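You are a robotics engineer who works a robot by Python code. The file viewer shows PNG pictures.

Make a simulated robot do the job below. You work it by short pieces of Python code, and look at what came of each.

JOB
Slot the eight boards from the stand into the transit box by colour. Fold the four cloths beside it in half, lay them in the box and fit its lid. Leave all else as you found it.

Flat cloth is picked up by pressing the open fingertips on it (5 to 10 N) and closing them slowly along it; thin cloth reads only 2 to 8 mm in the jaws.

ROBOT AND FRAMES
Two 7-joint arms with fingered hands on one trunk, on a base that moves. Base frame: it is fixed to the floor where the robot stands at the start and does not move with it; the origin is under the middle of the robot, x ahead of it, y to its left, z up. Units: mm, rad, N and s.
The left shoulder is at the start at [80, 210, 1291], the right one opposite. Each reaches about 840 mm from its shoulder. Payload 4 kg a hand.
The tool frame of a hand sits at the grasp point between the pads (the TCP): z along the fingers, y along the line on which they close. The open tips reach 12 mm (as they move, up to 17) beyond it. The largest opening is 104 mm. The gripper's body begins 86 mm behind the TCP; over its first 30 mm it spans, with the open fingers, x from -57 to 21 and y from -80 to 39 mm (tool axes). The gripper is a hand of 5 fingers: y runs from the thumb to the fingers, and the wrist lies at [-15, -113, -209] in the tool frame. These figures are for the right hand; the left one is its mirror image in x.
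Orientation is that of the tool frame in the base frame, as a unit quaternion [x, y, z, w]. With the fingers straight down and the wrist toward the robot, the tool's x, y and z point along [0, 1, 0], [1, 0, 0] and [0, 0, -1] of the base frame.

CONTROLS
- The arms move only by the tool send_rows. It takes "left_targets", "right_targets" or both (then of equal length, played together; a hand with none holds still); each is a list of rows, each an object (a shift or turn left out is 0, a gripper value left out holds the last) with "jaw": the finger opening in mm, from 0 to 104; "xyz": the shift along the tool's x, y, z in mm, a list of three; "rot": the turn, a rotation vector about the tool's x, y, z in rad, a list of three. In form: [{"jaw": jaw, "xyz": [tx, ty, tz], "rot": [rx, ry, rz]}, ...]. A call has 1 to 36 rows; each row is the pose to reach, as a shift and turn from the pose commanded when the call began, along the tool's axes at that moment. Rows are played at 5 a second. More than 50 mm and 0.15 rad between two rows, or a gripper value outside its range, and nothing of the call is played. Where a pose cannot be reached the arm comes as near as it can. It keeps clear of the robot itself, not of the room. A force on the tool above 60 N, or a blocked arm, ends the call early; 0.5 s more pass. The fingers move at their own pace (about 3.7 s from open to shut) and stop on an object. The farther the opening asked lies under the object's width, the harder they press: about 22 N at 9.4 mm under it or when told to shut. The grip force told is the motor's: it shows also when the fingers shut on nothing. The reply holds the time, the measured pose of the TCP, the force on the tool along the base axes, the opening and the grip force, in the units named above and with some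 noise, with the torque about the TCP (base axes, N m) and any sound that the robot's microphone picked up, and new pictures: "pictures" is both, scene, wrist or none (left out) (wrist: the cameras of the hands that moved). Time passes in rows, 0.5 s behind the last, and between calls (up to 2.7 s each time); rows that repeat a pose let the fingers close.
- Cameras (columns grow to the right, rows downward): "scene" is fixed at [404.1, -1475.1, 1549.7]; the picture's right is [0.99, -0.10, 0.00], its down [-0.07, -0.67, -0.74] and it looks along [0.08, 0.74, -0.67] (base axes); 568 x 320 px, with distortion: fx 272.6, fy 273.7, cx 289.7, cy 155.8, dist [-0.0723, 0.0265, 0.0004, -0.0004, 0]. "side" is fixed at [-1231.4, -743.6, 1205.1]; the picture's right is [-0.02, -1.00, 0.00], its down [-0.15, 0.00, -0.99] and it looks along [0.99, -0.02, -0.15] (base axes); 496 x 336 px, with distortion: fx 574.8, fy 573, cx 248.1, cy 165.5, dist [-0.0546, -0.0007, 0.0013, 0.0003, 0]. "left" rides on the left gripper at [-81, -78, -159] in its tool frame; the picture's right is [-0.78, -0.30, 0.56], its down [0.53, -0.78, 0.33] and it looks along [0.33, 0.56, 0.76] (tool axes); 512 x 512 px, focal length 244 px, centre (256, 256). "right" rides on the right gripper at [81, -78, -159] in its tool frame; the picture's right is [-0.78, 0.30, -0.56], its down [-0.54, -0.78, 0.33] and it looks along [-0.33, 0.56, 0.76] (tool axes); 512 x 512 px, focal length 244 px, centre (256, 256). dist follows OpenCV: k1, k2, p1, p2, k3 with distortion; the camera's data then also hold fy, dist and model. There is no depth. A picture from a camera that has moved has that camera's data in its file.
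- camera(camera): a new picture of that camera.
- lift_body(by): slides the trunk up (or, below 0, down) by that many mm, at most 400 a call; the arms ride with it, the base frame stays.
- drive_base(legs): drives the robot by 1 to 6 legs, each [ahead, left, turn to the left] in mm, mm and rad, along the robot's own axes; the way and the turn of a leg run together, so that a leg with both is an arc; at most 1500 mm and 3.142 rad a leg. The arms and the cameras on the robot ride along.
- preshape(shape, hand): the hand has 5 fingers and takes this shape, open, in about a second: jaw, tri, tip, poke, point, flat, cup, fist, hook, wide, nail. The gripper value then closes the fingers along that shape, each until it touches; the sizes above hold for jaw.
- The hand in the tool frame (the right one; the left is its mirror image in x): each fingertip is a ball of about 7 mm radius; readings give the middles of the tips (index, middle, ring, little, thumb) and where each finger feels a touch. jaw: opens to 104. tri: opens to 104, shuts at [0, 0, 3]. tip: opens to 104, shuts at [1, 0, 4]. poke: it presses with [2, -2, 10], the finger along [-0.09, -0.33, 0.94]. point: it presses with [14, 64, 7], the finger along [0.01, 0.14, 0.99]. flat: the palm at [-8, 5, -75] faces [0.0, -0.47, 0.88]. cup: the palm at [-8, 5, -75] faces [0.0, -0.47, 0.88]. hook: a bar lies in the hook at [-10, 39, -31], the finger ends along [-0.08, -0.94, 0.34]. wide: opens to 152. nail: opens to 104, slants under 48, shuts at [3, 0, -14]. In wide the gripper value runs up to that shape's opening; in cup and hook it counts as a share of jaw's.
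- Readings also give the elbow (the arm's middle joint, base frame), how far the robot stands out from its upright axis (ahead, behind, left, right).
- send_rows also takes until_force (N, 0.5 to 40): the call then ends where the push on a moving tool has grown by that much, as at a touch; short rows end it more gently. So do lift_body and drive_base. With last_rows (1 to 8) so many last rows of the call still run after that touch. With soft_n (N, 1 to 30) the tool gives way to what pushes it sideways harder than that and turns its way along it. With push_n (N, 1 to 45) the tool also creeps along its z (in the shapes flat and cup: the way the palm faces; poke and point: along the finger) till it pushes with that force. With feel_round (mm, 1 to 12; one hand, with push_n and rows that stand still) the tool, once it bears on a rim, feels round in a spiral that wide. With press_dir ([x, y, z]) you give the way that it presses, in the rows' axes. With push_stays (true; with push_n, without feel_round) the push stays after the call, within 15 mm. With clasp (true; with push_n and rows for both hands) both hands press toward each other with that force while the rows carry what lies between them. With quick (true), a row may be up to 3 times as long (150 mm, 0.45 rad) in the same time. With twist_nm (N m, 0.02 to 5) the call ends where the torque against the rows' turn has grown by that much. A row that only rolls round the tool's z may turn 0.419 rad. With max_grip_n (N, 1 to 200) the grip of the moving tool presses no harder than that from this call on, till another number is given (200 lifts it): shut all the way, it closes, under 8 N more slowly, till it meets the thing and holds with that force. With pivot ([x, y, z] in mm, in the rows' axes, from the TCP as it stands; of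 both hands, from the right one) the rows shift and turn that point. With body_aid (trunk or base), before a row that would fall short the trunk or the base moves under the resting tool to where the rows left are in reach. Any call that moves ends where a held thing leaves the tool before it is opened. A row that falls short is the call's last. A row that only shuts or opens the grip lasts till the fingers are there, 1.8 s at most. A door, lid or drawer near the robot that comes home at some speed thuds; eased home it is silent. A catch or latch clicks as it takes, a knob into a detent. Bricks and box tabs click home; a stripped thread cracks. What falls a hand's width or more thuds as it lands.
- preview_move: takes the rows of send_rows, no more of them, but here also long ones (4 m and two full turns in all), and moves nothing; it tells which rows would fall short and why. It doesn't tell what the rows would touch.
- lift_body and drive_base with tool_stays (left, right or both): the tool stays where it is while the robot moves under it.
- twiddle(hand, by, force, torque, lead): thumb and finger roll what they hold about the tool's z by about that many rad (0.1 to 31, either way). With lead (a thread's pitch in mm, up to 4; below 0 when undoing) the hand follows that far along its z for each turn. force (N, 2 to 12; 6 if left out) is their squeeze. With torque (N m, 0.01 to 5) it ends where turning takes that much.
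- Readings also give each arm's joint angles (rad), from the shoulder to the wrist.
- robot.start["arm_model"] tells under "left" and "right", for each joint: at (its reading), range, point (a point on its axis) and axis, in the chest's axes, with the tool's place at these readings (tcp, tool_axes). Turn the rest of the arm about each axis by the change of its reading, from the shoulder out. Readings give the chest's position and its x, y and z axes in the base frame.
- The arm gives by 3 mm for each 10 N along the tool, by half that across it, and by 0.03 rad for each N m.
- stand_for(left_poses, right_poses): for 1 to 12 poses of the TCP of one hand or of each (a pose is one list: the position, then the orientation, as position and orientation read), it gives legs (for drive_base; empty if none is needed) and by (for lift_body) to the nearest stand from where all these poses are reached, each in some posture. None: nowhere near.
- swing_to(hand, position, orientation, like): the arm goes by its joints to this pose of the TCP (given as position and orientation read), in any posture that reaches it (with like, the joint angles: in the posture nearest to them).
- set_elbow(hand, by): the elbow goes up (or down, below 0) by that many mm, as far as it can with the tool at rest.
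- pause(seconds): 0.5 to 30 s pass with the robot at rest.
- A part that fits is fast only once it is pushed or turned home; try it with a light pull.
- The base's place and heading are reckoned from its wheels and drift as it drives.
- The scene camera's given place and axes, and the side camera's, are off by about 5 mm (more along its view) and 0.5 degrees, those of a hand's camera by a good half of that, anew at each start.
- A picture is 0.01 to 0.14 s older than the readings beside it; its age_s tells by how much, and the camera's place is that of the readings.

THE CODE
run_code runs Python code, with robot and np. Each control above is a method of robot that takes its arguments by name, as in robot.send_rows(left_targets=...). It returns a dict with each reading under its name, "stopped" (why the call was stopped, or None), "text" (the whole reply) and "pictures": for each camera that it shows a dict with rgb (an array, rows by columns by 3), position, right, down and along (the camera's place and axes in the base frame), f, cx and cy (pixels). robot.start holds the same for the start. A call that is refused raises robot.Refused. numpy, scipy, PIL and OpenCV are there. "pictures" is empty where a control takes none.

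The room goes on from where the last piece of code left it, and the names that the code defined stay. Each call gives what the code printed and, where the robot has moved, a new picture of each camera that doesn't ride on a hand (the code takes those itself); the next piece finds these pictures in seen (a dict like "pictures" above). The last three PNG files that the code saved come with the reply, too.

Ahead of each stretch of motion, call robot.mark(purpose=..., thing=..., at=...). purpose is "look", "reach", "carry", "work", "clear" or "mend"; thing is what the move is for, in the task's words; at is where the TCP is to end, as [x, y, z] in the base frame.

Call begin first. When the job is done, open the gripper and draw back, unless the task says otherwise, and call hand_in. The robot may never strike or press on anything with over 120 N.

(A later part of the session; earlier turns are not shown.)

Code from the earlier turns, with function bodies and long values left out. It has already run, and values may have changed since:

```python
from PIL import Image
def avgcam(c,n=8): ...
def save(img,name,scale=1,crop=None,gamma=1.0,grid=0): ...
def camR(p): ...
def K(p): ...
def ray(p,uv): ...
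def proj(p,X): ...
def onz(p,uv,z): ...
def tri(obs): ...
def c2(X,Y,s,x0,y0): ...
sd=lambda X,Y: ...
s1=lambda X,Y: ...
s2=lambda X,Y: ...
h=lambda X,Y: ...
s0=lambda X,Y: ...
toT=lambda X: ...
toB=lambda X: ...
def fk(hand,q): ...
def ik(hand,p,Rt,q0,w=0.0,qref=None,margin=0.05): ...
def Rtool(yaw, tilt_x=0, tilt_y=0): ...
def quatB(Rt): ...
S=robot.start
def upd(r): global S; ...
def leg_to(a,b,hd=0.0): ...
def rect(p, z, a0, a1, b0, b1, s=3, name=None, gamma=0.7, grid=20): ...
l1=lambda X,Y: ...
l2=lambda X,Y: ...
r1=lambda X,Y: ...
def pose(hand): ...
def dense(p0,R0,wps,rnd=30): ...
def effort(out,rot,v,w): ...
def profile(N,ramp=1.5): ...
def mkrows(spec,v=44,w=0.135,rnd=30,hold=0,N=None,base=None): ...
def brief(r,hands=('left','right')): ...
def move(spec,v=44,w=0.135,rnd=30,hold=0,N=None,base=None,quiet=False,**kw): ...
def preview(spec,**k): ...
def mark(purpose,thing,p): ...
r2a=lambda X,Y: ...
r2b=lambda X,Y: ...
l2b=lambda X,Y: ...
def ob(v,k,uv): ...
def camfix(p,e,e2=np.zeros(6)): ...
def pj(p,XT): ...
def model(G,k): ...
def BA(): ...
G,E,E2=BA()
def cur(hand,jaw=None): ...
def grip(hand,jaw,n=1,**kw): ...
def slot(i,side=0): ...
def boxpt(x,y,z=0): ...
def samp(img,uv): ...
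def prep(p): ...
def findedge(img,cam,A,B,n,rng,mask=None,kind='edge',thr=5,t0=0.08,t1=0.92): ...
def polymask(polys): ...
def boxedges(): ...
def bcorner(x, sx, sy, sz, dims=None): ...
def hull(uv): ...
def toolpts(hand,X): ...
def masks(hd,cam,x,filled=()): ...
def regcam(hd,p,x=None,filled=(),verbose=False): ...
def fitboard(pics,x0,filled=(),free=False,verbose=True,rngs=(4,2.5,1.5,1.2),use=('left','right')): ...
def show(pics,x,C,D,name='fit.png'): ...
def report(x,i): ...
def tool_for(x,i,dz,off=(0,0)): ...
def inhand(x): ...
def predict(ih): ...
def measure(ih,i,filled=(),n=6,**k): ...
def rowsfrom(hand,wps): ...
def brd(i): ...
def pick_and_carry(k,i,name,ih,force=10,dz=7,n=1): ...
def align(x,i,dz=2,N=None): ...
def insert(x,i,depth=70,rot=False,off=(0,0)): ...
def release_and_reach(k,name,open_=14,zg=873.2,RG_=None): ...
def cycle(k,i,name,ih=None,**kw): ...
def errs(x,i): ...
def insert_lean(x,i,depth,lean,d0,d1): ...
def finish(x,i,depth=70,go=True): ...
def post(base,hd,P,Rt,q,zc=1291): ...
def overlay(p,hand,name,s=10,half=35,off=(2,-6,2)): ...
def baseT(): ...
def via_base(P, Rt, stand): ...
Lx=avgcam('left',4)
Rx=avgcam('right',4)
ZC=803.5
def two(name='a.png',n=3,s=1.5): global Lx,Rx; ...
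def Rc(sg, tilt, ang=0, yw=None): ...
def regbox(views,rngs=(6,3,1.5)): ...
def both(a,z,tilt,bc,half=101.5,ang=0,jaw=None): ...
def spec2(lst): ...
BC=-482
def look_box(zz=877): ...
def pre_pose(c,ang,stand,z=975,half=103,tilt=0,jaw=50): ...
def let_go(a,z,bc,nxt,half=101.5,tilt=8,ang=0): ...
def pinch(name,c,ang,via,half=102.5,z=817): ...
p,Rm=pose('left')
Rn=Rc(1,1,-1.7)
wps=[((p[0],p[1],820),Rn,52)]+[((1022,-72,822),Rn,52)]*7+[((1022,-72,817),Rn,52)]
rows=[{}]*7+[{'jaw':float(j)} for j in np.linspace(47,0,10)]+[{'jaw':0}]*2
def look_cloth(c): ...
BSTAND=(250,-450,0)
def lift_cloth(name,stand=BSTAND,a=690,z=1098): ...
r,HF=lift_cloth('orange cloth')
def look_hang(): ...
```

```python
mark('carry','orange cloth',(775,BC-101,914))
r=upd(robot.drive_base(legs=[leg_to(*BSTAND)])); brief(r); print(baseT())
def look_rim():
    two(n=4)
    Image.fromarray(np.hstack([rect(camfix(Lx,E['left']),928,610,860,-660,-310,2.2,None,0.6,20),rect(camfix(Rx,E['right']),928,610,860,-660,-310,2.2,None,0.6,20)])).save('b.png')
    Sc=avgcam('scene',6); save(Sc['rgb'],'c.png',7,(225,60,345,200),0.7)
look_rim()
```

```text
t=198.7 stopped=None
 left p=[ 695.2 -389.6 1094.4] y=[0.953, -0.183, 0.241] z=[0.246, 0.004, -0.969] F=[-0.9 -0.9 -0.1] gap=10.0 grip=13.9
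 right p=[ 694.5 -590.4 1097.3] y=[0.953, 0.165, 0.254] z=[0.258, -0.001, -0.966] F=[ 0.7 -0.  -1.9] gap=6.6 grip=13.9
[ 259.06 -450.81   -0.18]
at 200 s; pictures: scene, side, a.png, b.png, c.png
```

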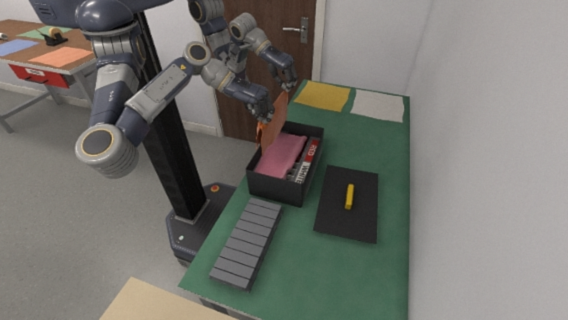

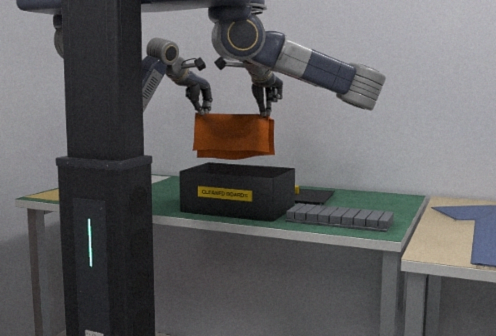

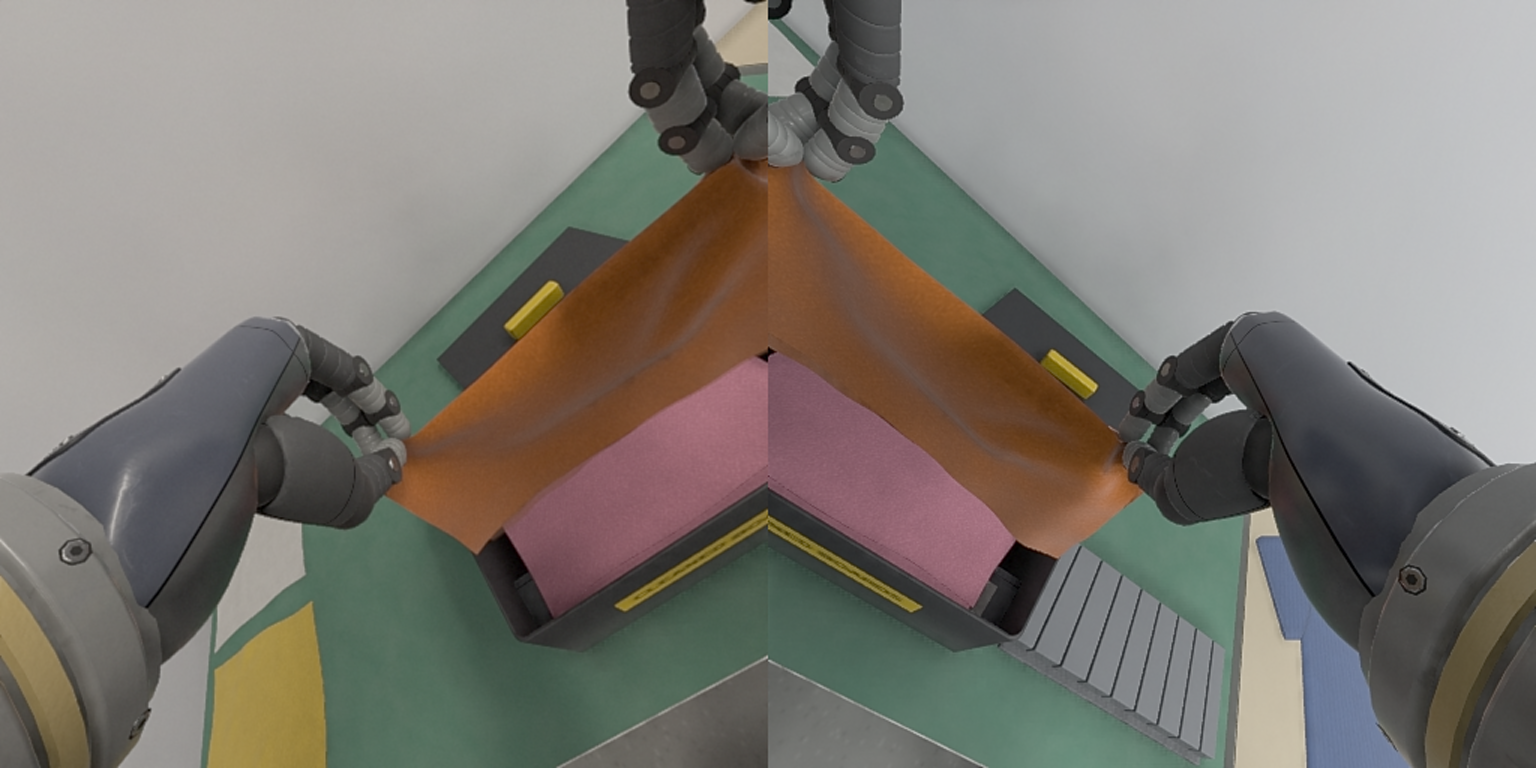

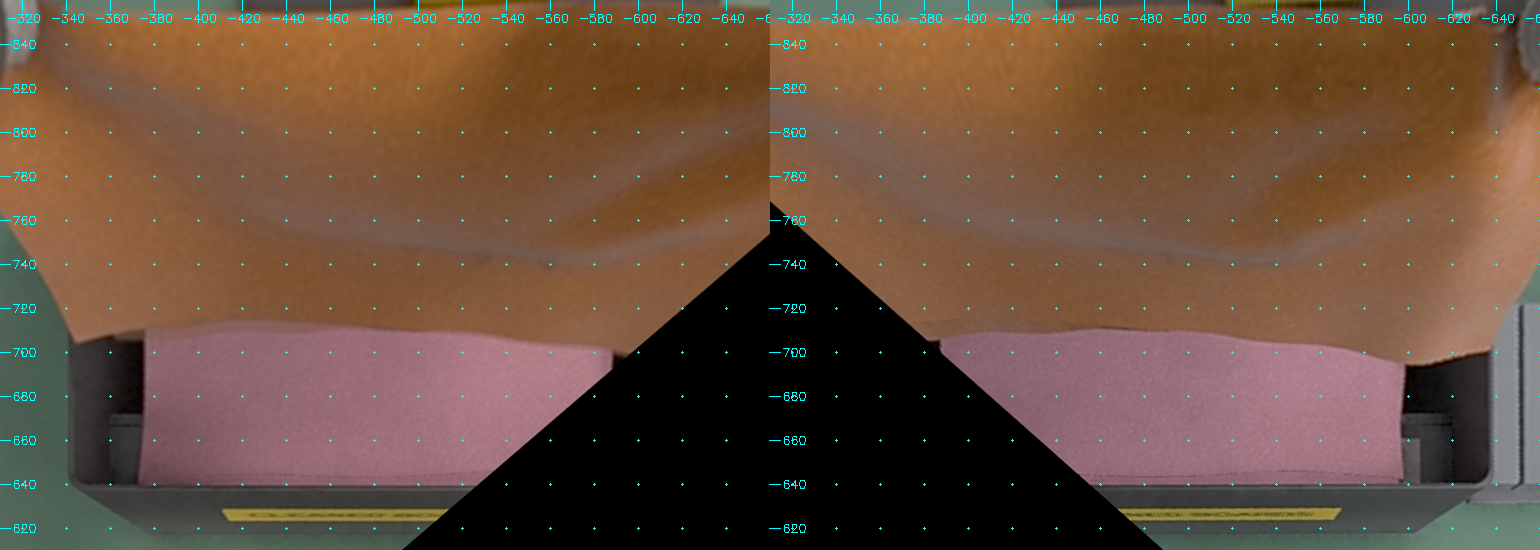

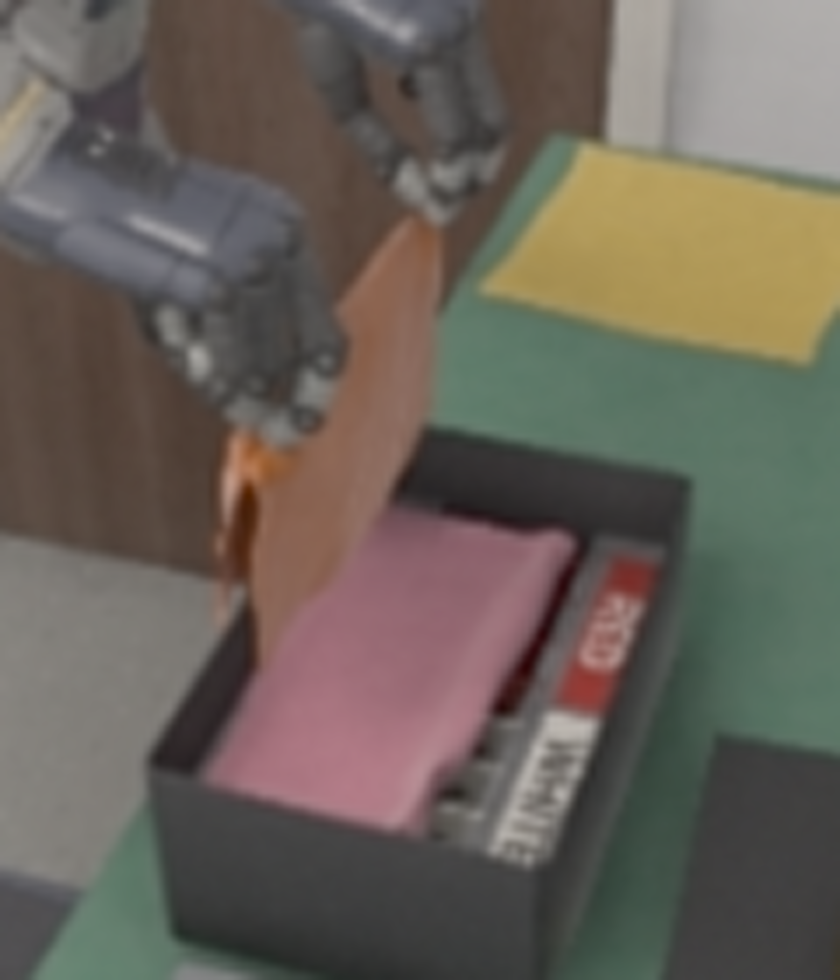

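```python
BC=-487
def lay(a0,z0,a1,z1,half,ang=0,k=0.9):
    lst=[both(a0+2,z0+25,14,BC,half,ang),both(a0,z0,14,BC,half,ang),both(a0+45*k,z0-45,12,BC,half,ang),both(a1,z1,8,BC,half,ang)]
    spec=spec2(lst); t=robot.preview_move(**mkrows(spec,v=15,rnd=[10,4,10,0]))['text']; print(t.split('\n')[0])
    if not t.startswith('every'): print(t); return None
    return move(spec,v=15,rnd=[10,4,10,0])
r=lay(667,1032,770,916,HF)
look_box(882)
```

```text
every row is in reach
t=203.7 stopped=None
 left p=[ 770.3 -385.2  916.2] y=[0.974, -0.176, 0.142] z=[0.144, -0.004, -0.99] F=[-0.2 -0.5  0.7] gap=10.0 grip=13.9
 right p=[ 770.2 -587.1  916. ] y=[0.975, 0.173, 0.138] z=[0.139, 0.003, -0.99] F=[-1.5  0.3 -0.8] gap=6.6 grip=14.6
   left joints allow a turn about the tool's z of: [3.491, -2.967] | right joints allow a turn about the tool's z of: [2.269, -0.873]
at 204 s; pictures: scene, side, a.png, c.png, b.png
```

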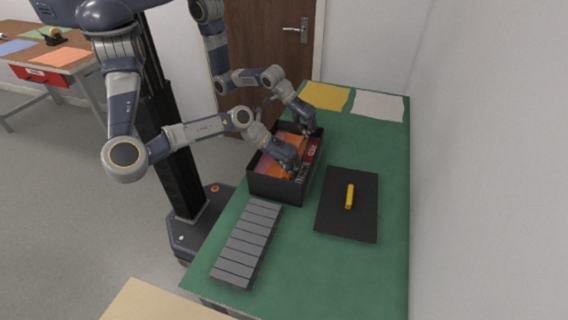

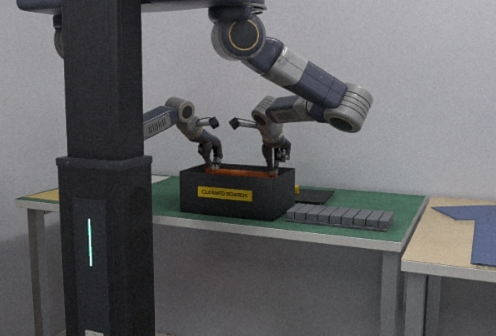

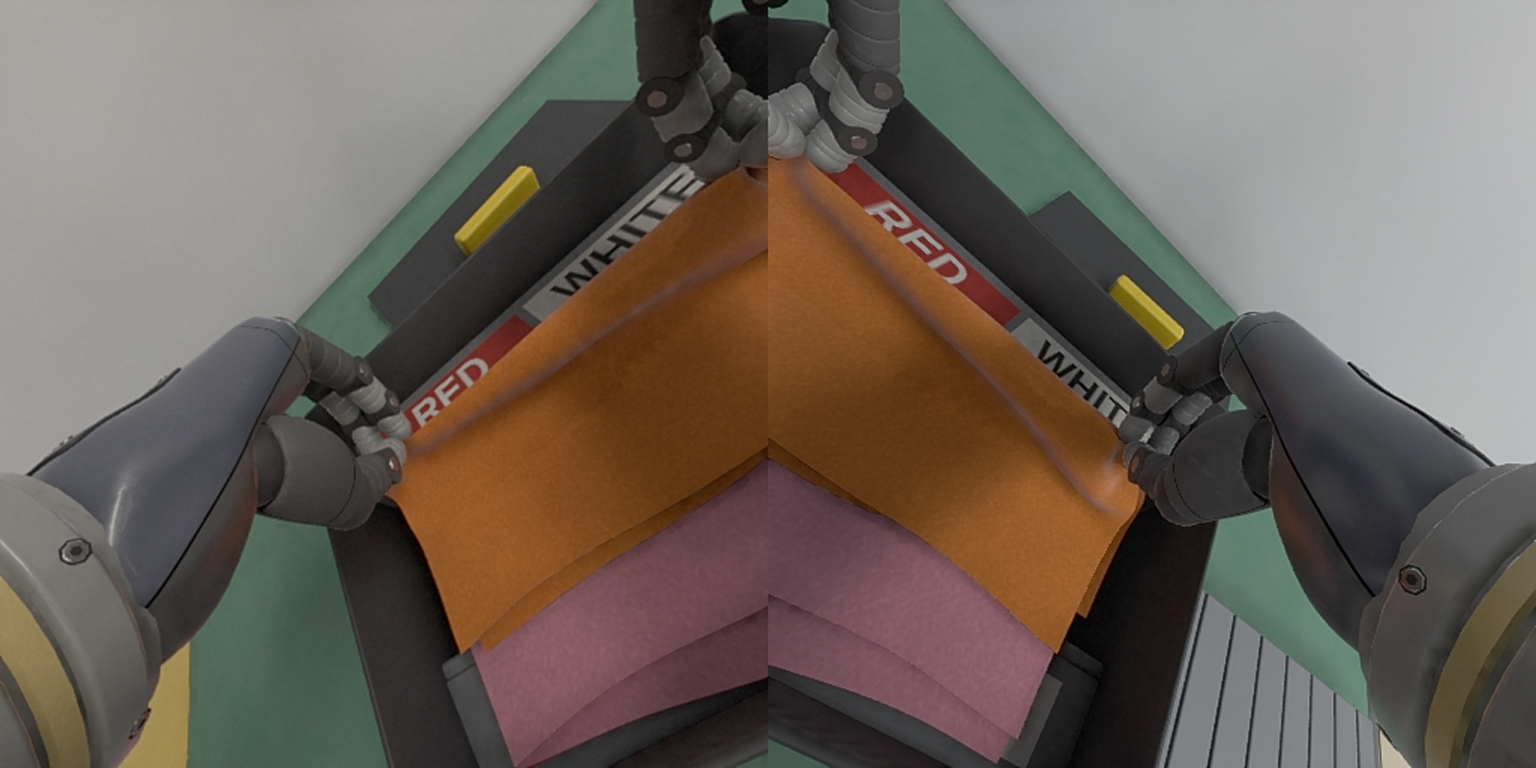

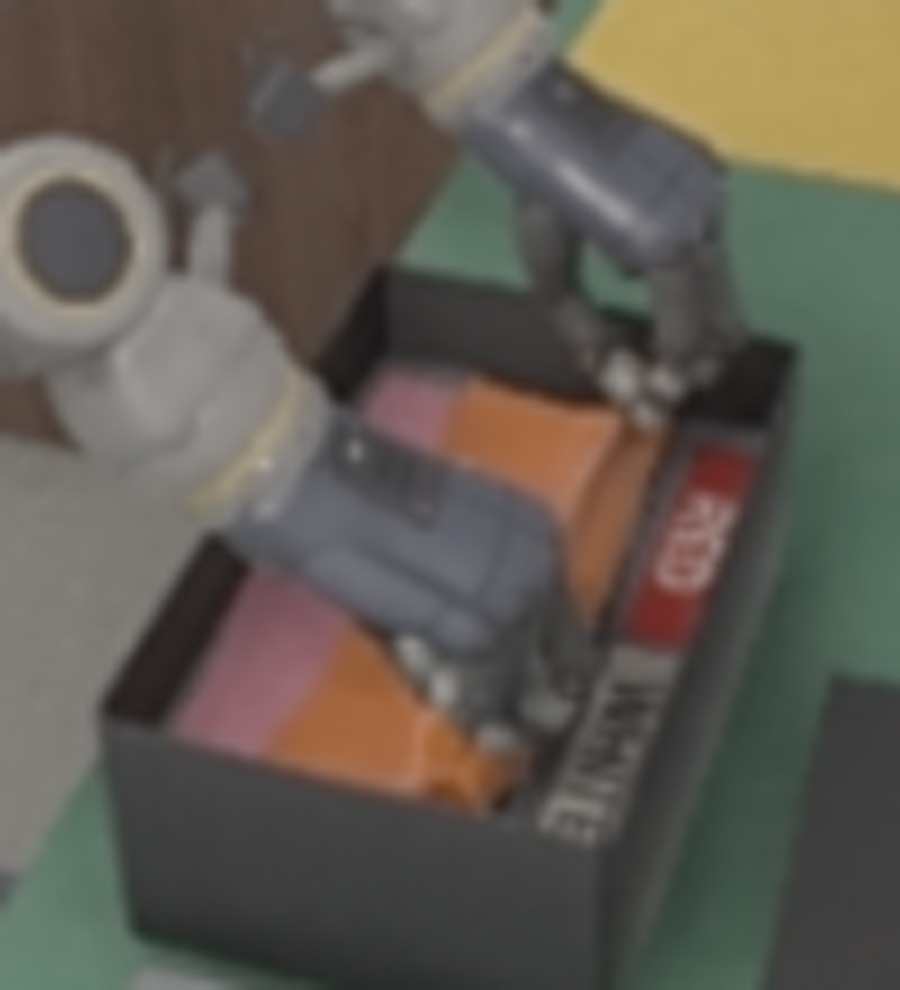

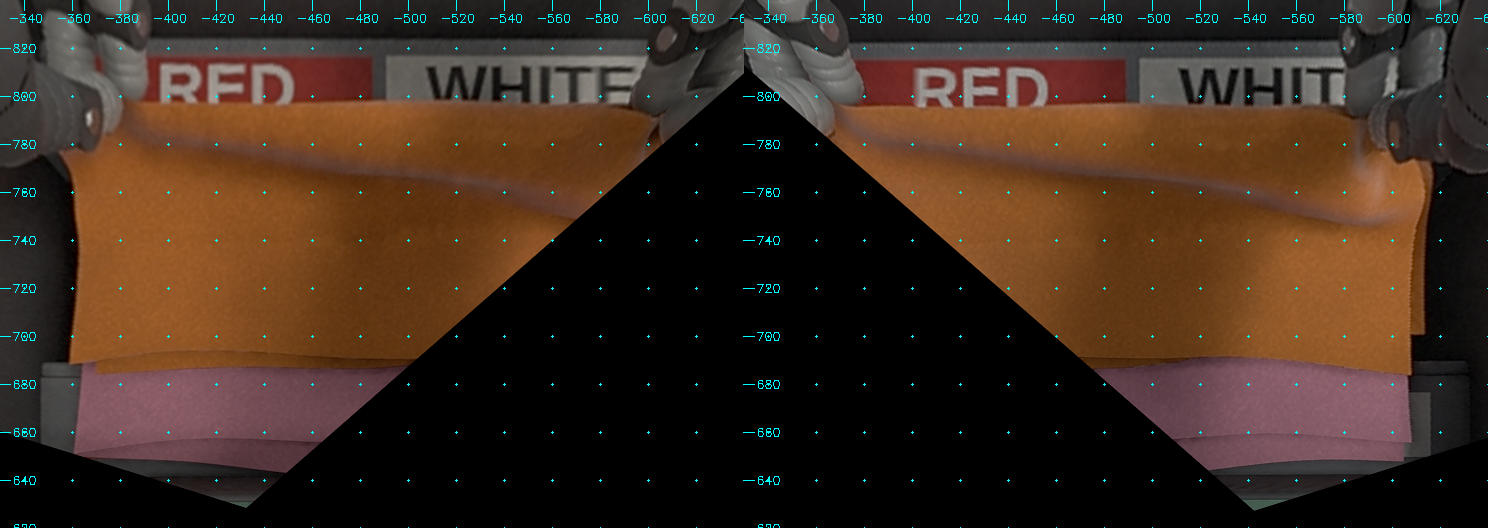

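```python
def put_and_clear(a,z,half,op=26,ang=0,tilt=10):
    w=both(a,z,tilt,BC,half,ang); pl,Rl=pose('left');pr,Rr_=pose('right')
    mid=((pl+w[0][0])/2,w[0][1]),((pr+w[1][0])/2,w[1][1])
    mark('carry','folded cloth',w[1][0])
    r=upd(robot.send_rows(left_targets=rowsfrom('left',[mid[0],w[0]]+[(w[0][0],w[0][1],op)]*4),right_targets=rowsfrom('right',[mid[1],w[1]]+[(w[1][0],w[1][1],op)]*4))); brief(r)
    mark('clear','folded cloth',(a,BC-half,978))
    r=move(spec2([both(a-2,z+30,tilt,BC,half,ang,op),both(a-10,978,4,BC,102.5,ang,50)]),v=24); return r
r=put_and_clear(783,909,HF)
look_box(882)
```

```text
t=206.1 stopped=None
 left p=[ 782.6 -386.3  908.8] y=[0.97, -0.176, 0.166] z=[0.17, 0.006, -0.985] F=[-0.   1.3  0.4] gap=26.4 grip=0.0
 right p=[ 783.  -587.8  909.5] y=[0.97, 0.175, 0.171] z=[0.175, -0.002, -0.985] F=[-0.8 -0.  -2.1] gap=26.2 grip=0.0
   left joints allow a turn about the tool's z of: [3.491, -2.967] | right joints allow a turn about the tool's z of: [2.443, -0.873]
t=207.9 stopped=None
 left p=[ 773.7 -384.5  977.8] y=[0.983, -0.173, 0.066] z=[0.066, -0.003, -0.998] F=[ 0.5  0.2 -1.4] gap=49.5 grip=0.0
 right p=[ 773.2 -589.7  977.7] y=[0.983, 0.171, 0.067] z=[0.069, -0.003, -0.998] F=[-0.9  0.9 -1.7] gap=49.3 grip=0.0
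   left joints allow a turn about the tool's z of: [3.491, -3.142] | right joints allow a turn about the tool's z of: [2.269, -3.491]
at 208 s; pictures: scene, side, a.png, c.png, b.png
```

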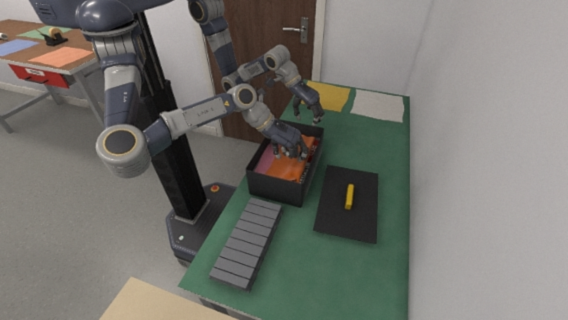

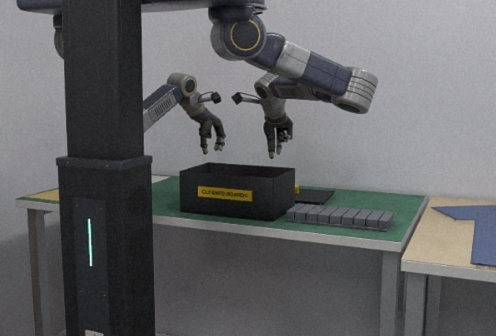

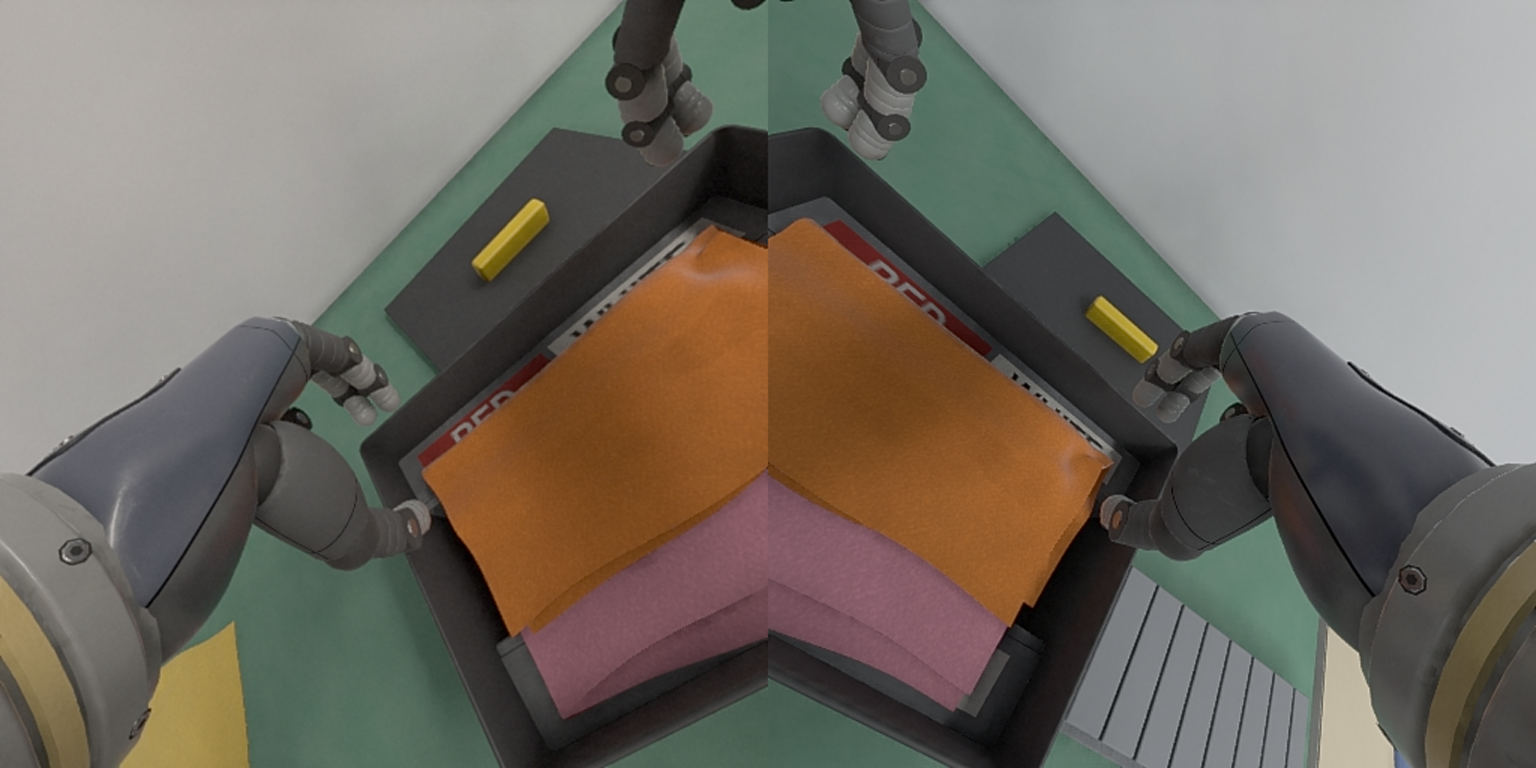

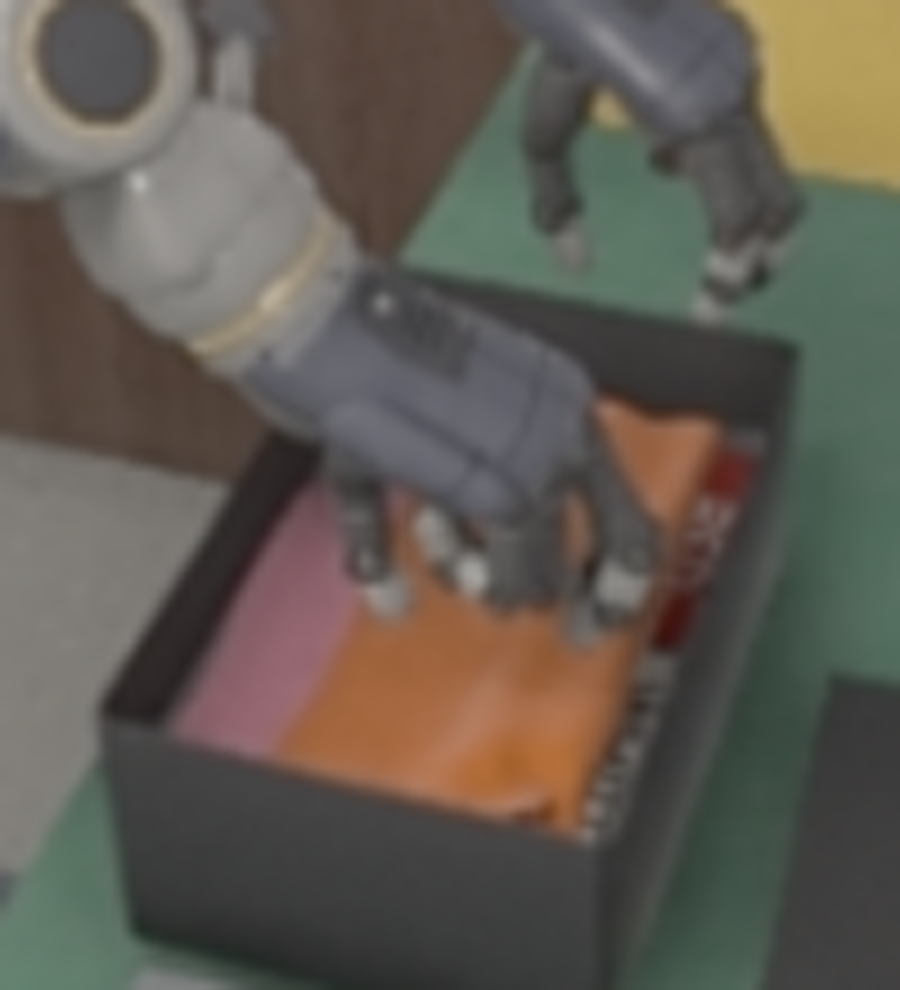

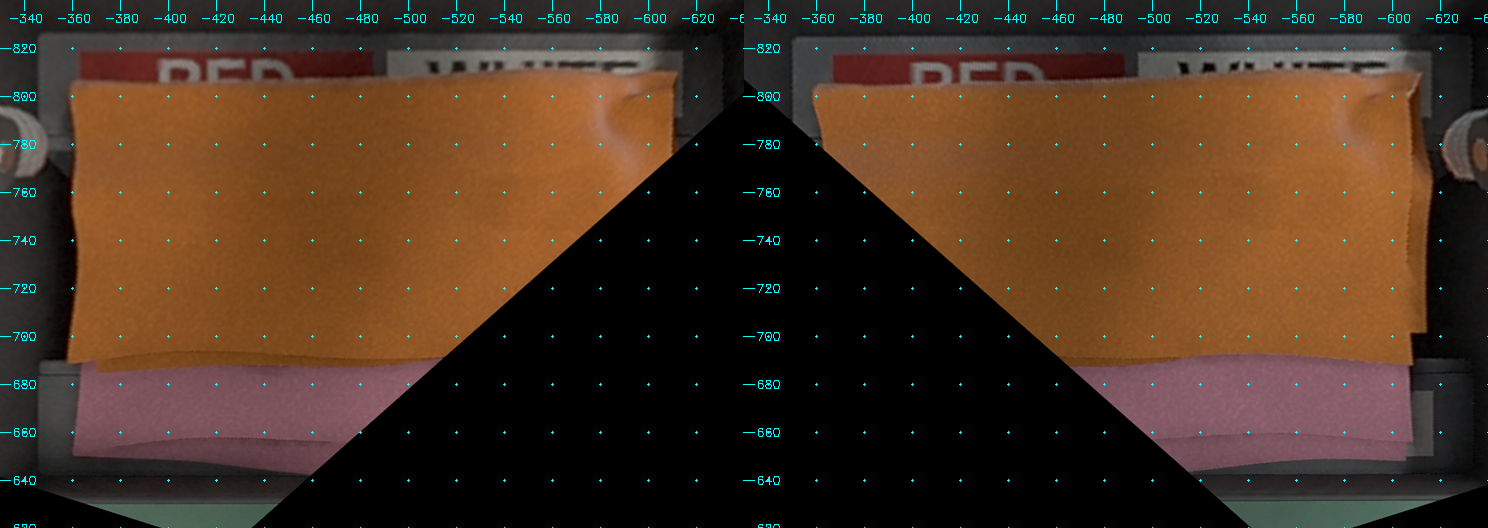

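```python
mark('reach','yellow cloth',(733,8,814))
r=upd(robot.drive_base(legs=[leg_to(250,55)])); brief(r); print(baseT(),toT(S['left_elbow']),toT(S['right_elbow']))
two(n=6)
Image.fromarray(np.hstack([rect(camfix(Lx,E['left']),ZC,580,1180,-60,270,1.8,None,0.7,20),rect(camfix(Rx,E['right']),ZC,580,1180,-60,270,1.8,None,0.7,20)])).save('c.png')
```

```text
t=211.3 stopped=None
 left p=[762.3 110.5 977.2] y=[0.983, -0.173, 0.066] z=[0.066, -0.003, -0.998] F=[-0.1 -0.5  1.1] gap=49.5 grip=0.0
 right p=[761.9 -95.1 977.4] y=[0.983, 0.173, 0.067] z=[0.069, -0.003, -0.998] F=[-0.8  0.8 -1.5] gap=49.3 grip=0.0
[244.38  40.94  -0.24] [ 411.77  238.06 1003.  ] [ 489.65 -391.7  1173.  ]
at 211 s; pictures: scene, side, a.png, c.png
```

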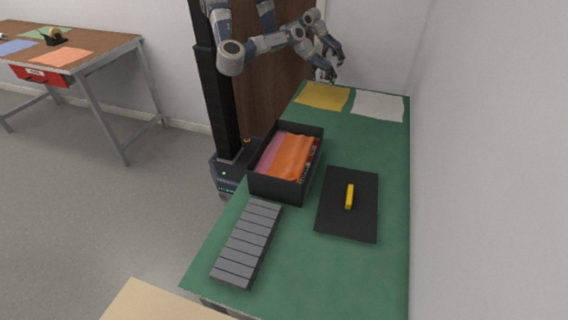

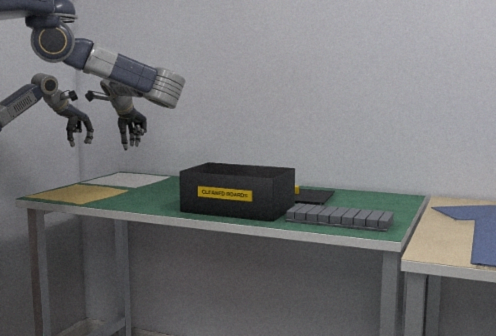

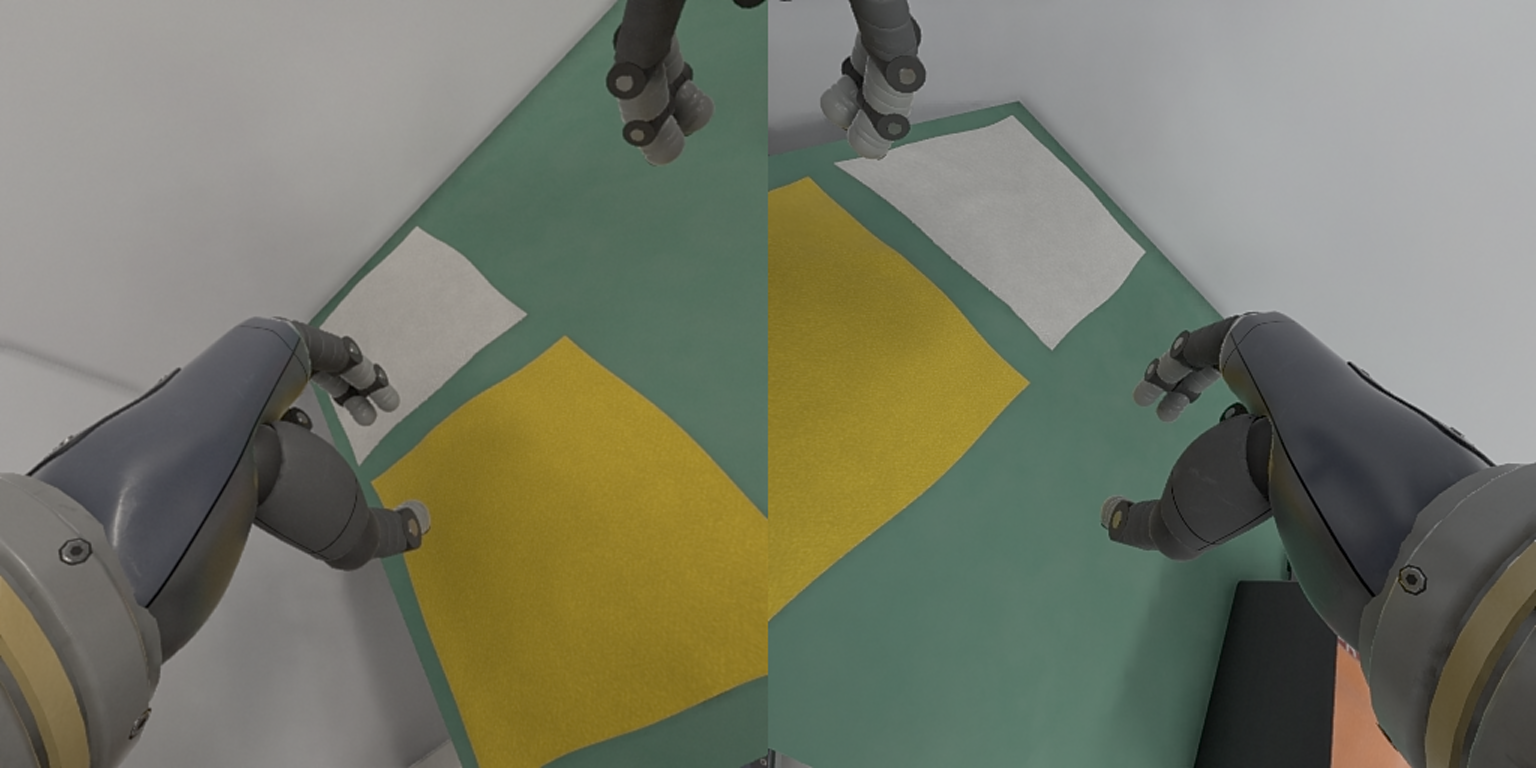

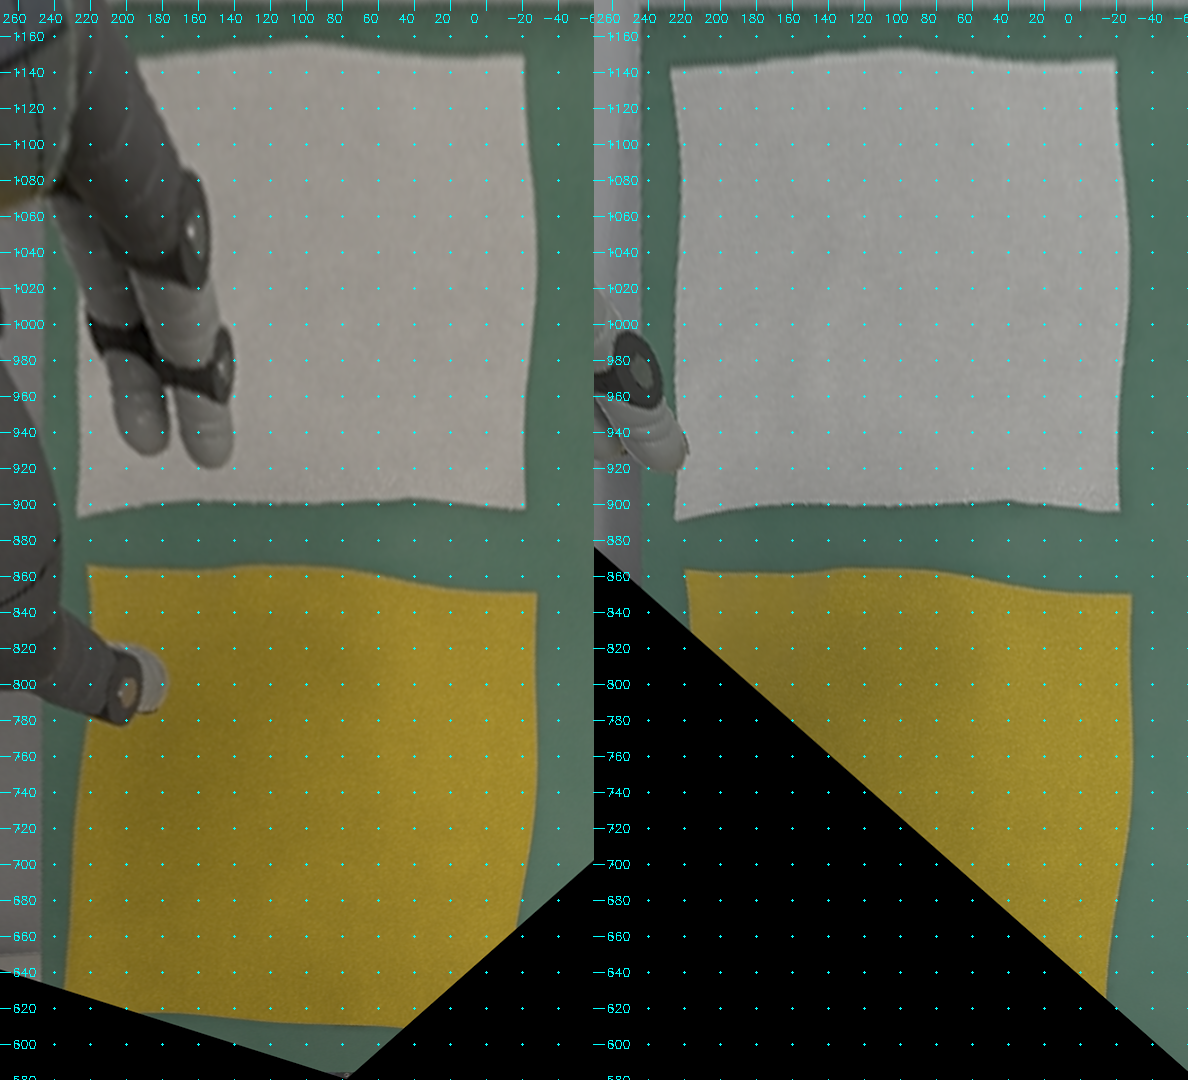

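```python
def pinch(name,c,ang,via,half=102.5,z=817,push=8):
    mark('reach',name,both(c[0],z,0,c[1],half,ang)[1][0])
    spec=spec2([both(via[0],via[2],1,via[1],half,ang*0.6,50),both(c[0],875,1,c[1],half,ang,50),both(c[0],z,1,c[1],half,ang,50)])
    t=robot.preview_move(**mkrows(spec,v=40,rnd=[50,35,0]))['text']; print(t.split('\n')[0])
    if not t.startswith('every'): print(t); return None
    r=move(spec,v=40,rnd=[50,35,0]); print(toT(S['left_elbow']),toT(S['right_elbow']))
    if r['stopped']: return r
    el=pose('left')[0]-spec['left'][-1][0]; er=pose('right')[0]-spec['right'][-1][0]; print('err',el,er)
    mark('work',name,both(c[0],812,0,c[1],half,ang)[1][0])
    rows=[{}]*7+[{'jaw':float(j)} for j in np.linspace(45,0,10)]+[{'jaw':0}]*2
    r=upd(robot.send_rows(left_targets=rows,right_targets=rows,push_n=push,max_grip_n=14)); brief(r)
    print(S['left_fingertips'],S['right_fingertips'])
    look_cloth(c); return r
r=pinch('yellow cloth',(731.5,101),-3.6,(745,70,940))
```

```text
every row is in reach
t=213.7 stopped=None
 left p=[737.8 203.3 817.9] y=[0.972, -0.234, 0.019] z=[0.02, 0.002, -1.0] F=[-0.1  0.6  1. ] gap=49.5 grip=0.1
 right p=[725.1  -1.3 817.1] y=[0.994, 0.112, 0.015] z=[0.015, -0.002, -1.0] F=[ 0.2 -0.5  0.1] gap=49.3 grip=0.0
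   left joints allow a turn about the tool's z of: [2.967, -3.142] | right joints allow a turn about the tool's z of: [2.618, -1.047]
[325.96 251.31 990.  ] [ 504.83 -302.85 1091.  ]
err [-0.13 -0.03  0.9 ] [0.05 0.02 0.1 ]
t=219.4 stopped=None
 left p=[740.5 202.9 811.5] y=[0.972, -0.234, 0.03] z=[0.03, -0.004, -1.0] F=[1.1 0.2 8.6] gap=7.5 grip=13.9
 right p=[728.3  -1.  812. ] y=[0.993, 0.11, 0.028] z=[0.028, 0.005, -1.0] F=[ 3.6 -0.6 10. ] gap=7.0 grip=14.1
   left joints allow a turn about the tool's z of: [2.967, -3.142] | right joints allow a turn about the tool's z of: [2.443, -1.047]
[[-8.4, 9.3, 2.9], [8.7, 5.9, 1.2], [24.5, -5.3, -66.0], [37.4, -5.0, -69.4], [-0.7, -6.9, 1.0]] [[9.3, 14.0, 4.1], [-10.2, 5.0, 1.0], [-23.7, -3.0, -64.7], [-37.1, -4.8, -71.6], [2.1, 3.3, -1.2]]
at 220 s; pictures: scene, side, a.png, c.png
```

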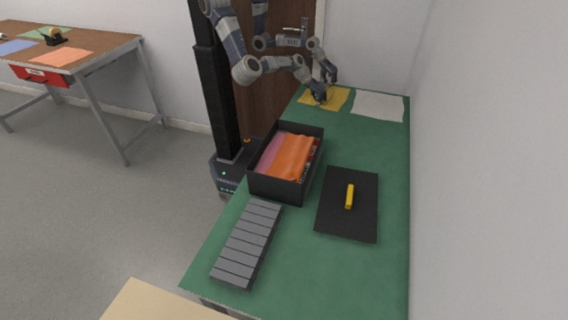

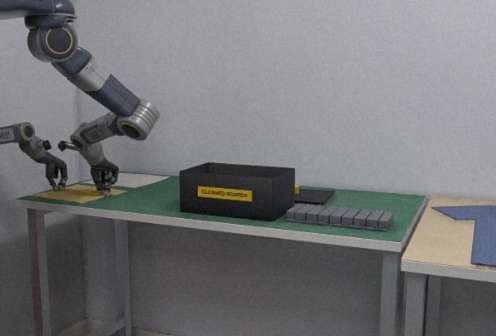

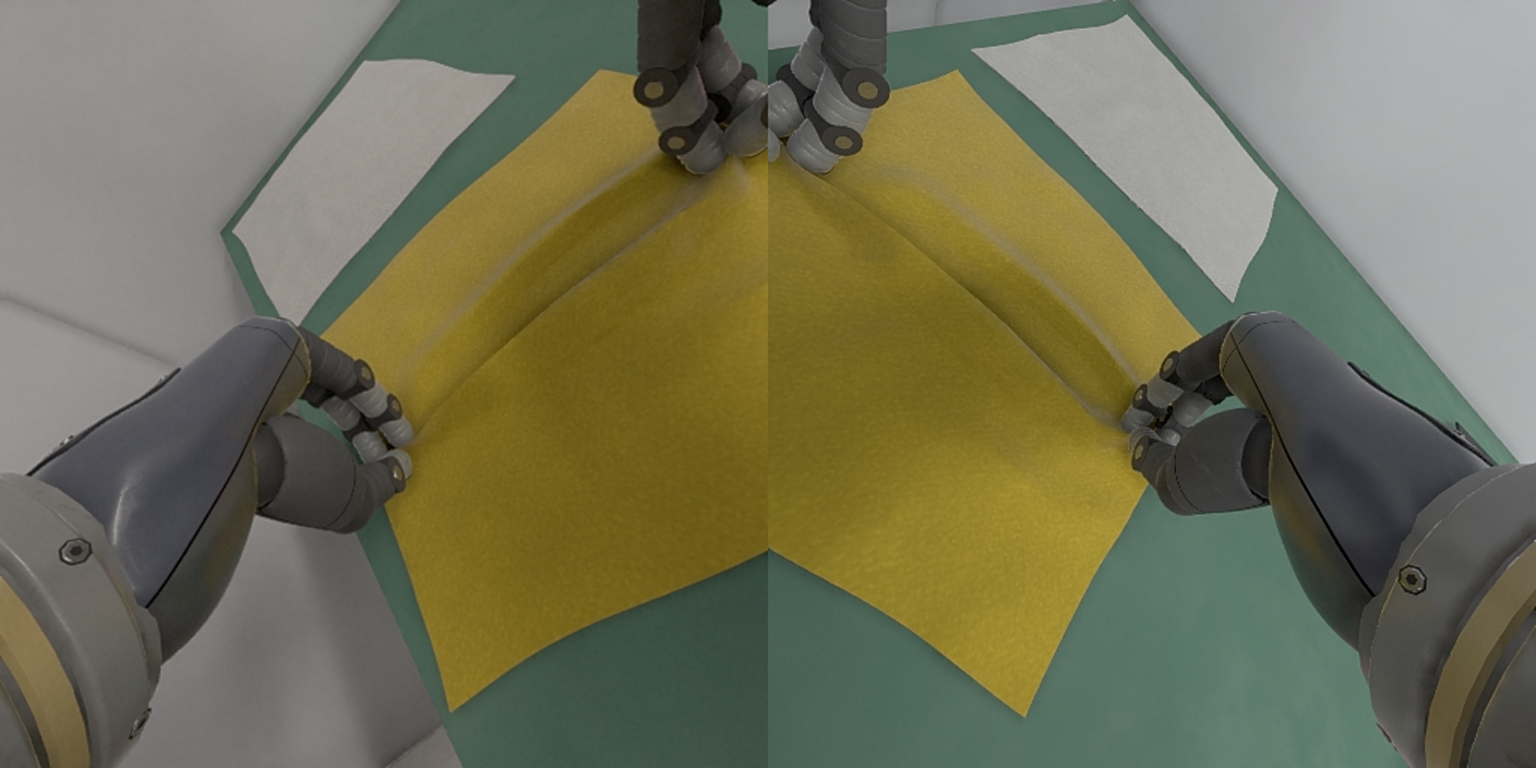

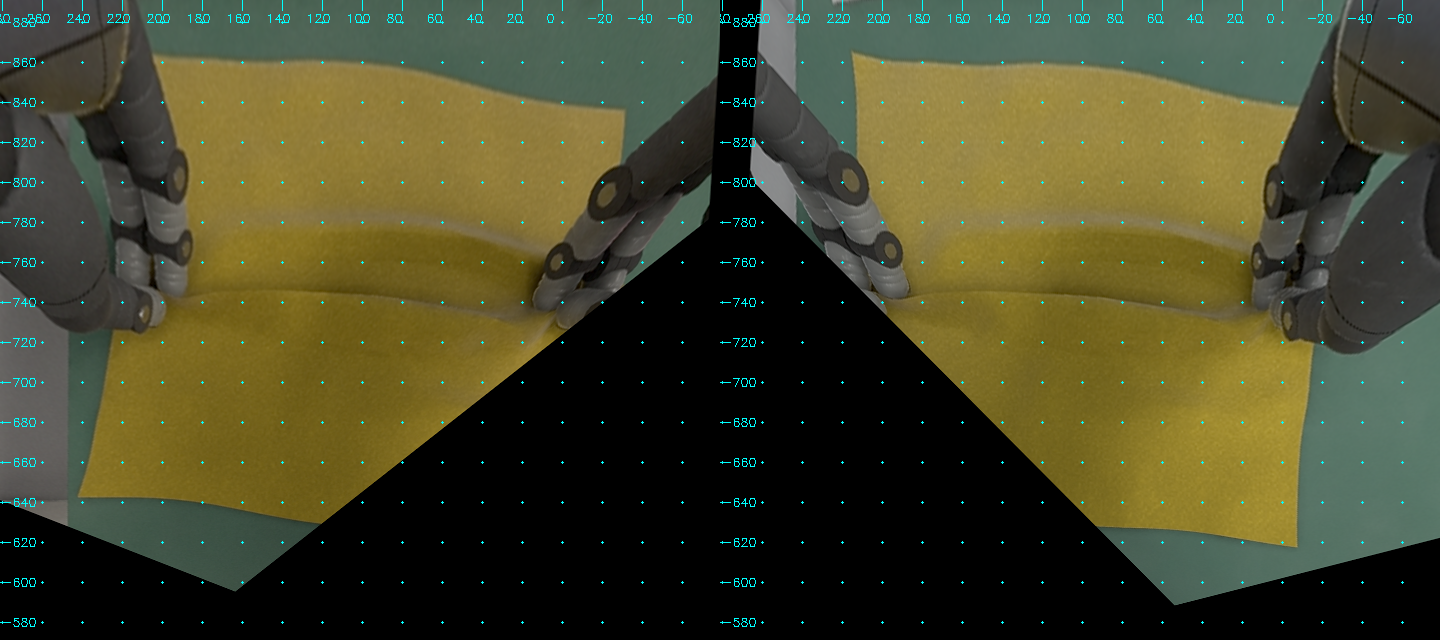

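```python
r,HF=lift_cloth('yellow cloth')
print(S['left_fingertips'],S['right_fingertips'])
look_hang()
```

```text
half 102.13287913301967 ang -3.4306320882893555
every row is in reach
t=223.6 stopped=None
 left p=[ 685.2  103.2 1093.8] y=[0.953, -0.181, 0.242] z=[0.247, 0.003, -0.969] F=[ 1.4  0.2 -0.1] gap=2.4 grip=14.4
 right p=[ 683.9  -99.1 1093. ] y=[0.955, 0.168, 0.245] z=[0.25, -0.008, -0.968] F=[-0.6  1.4 -2.4] gap=4.1 grip=13.6
   left joints allow a turn about the tool's z of: [4.189, -3.491] | right joints allow a turn about the tool's z of: [1.571, -4.189]
[ 418.17  231.06 1005.  ] [ 465.81 -414.36 1189.  ]
[[-9.2, 7.3, 3.5], [9.3, 5.0, 2.4], [24.5, -5.3, -66.0], [37.4, -5.0, -69.4], [-1.5, -4.3, 1.4]] [[7.8, 11.4, 3.9], [-10.4, 2.2, 0.5], [-23.7, -3.0, -64.7], [-37.1, -4.8, -71.6], [2.1, 3.3, -1.5]]
at 224 s; pictures: scene, side, a.png, b.png, c.png
```

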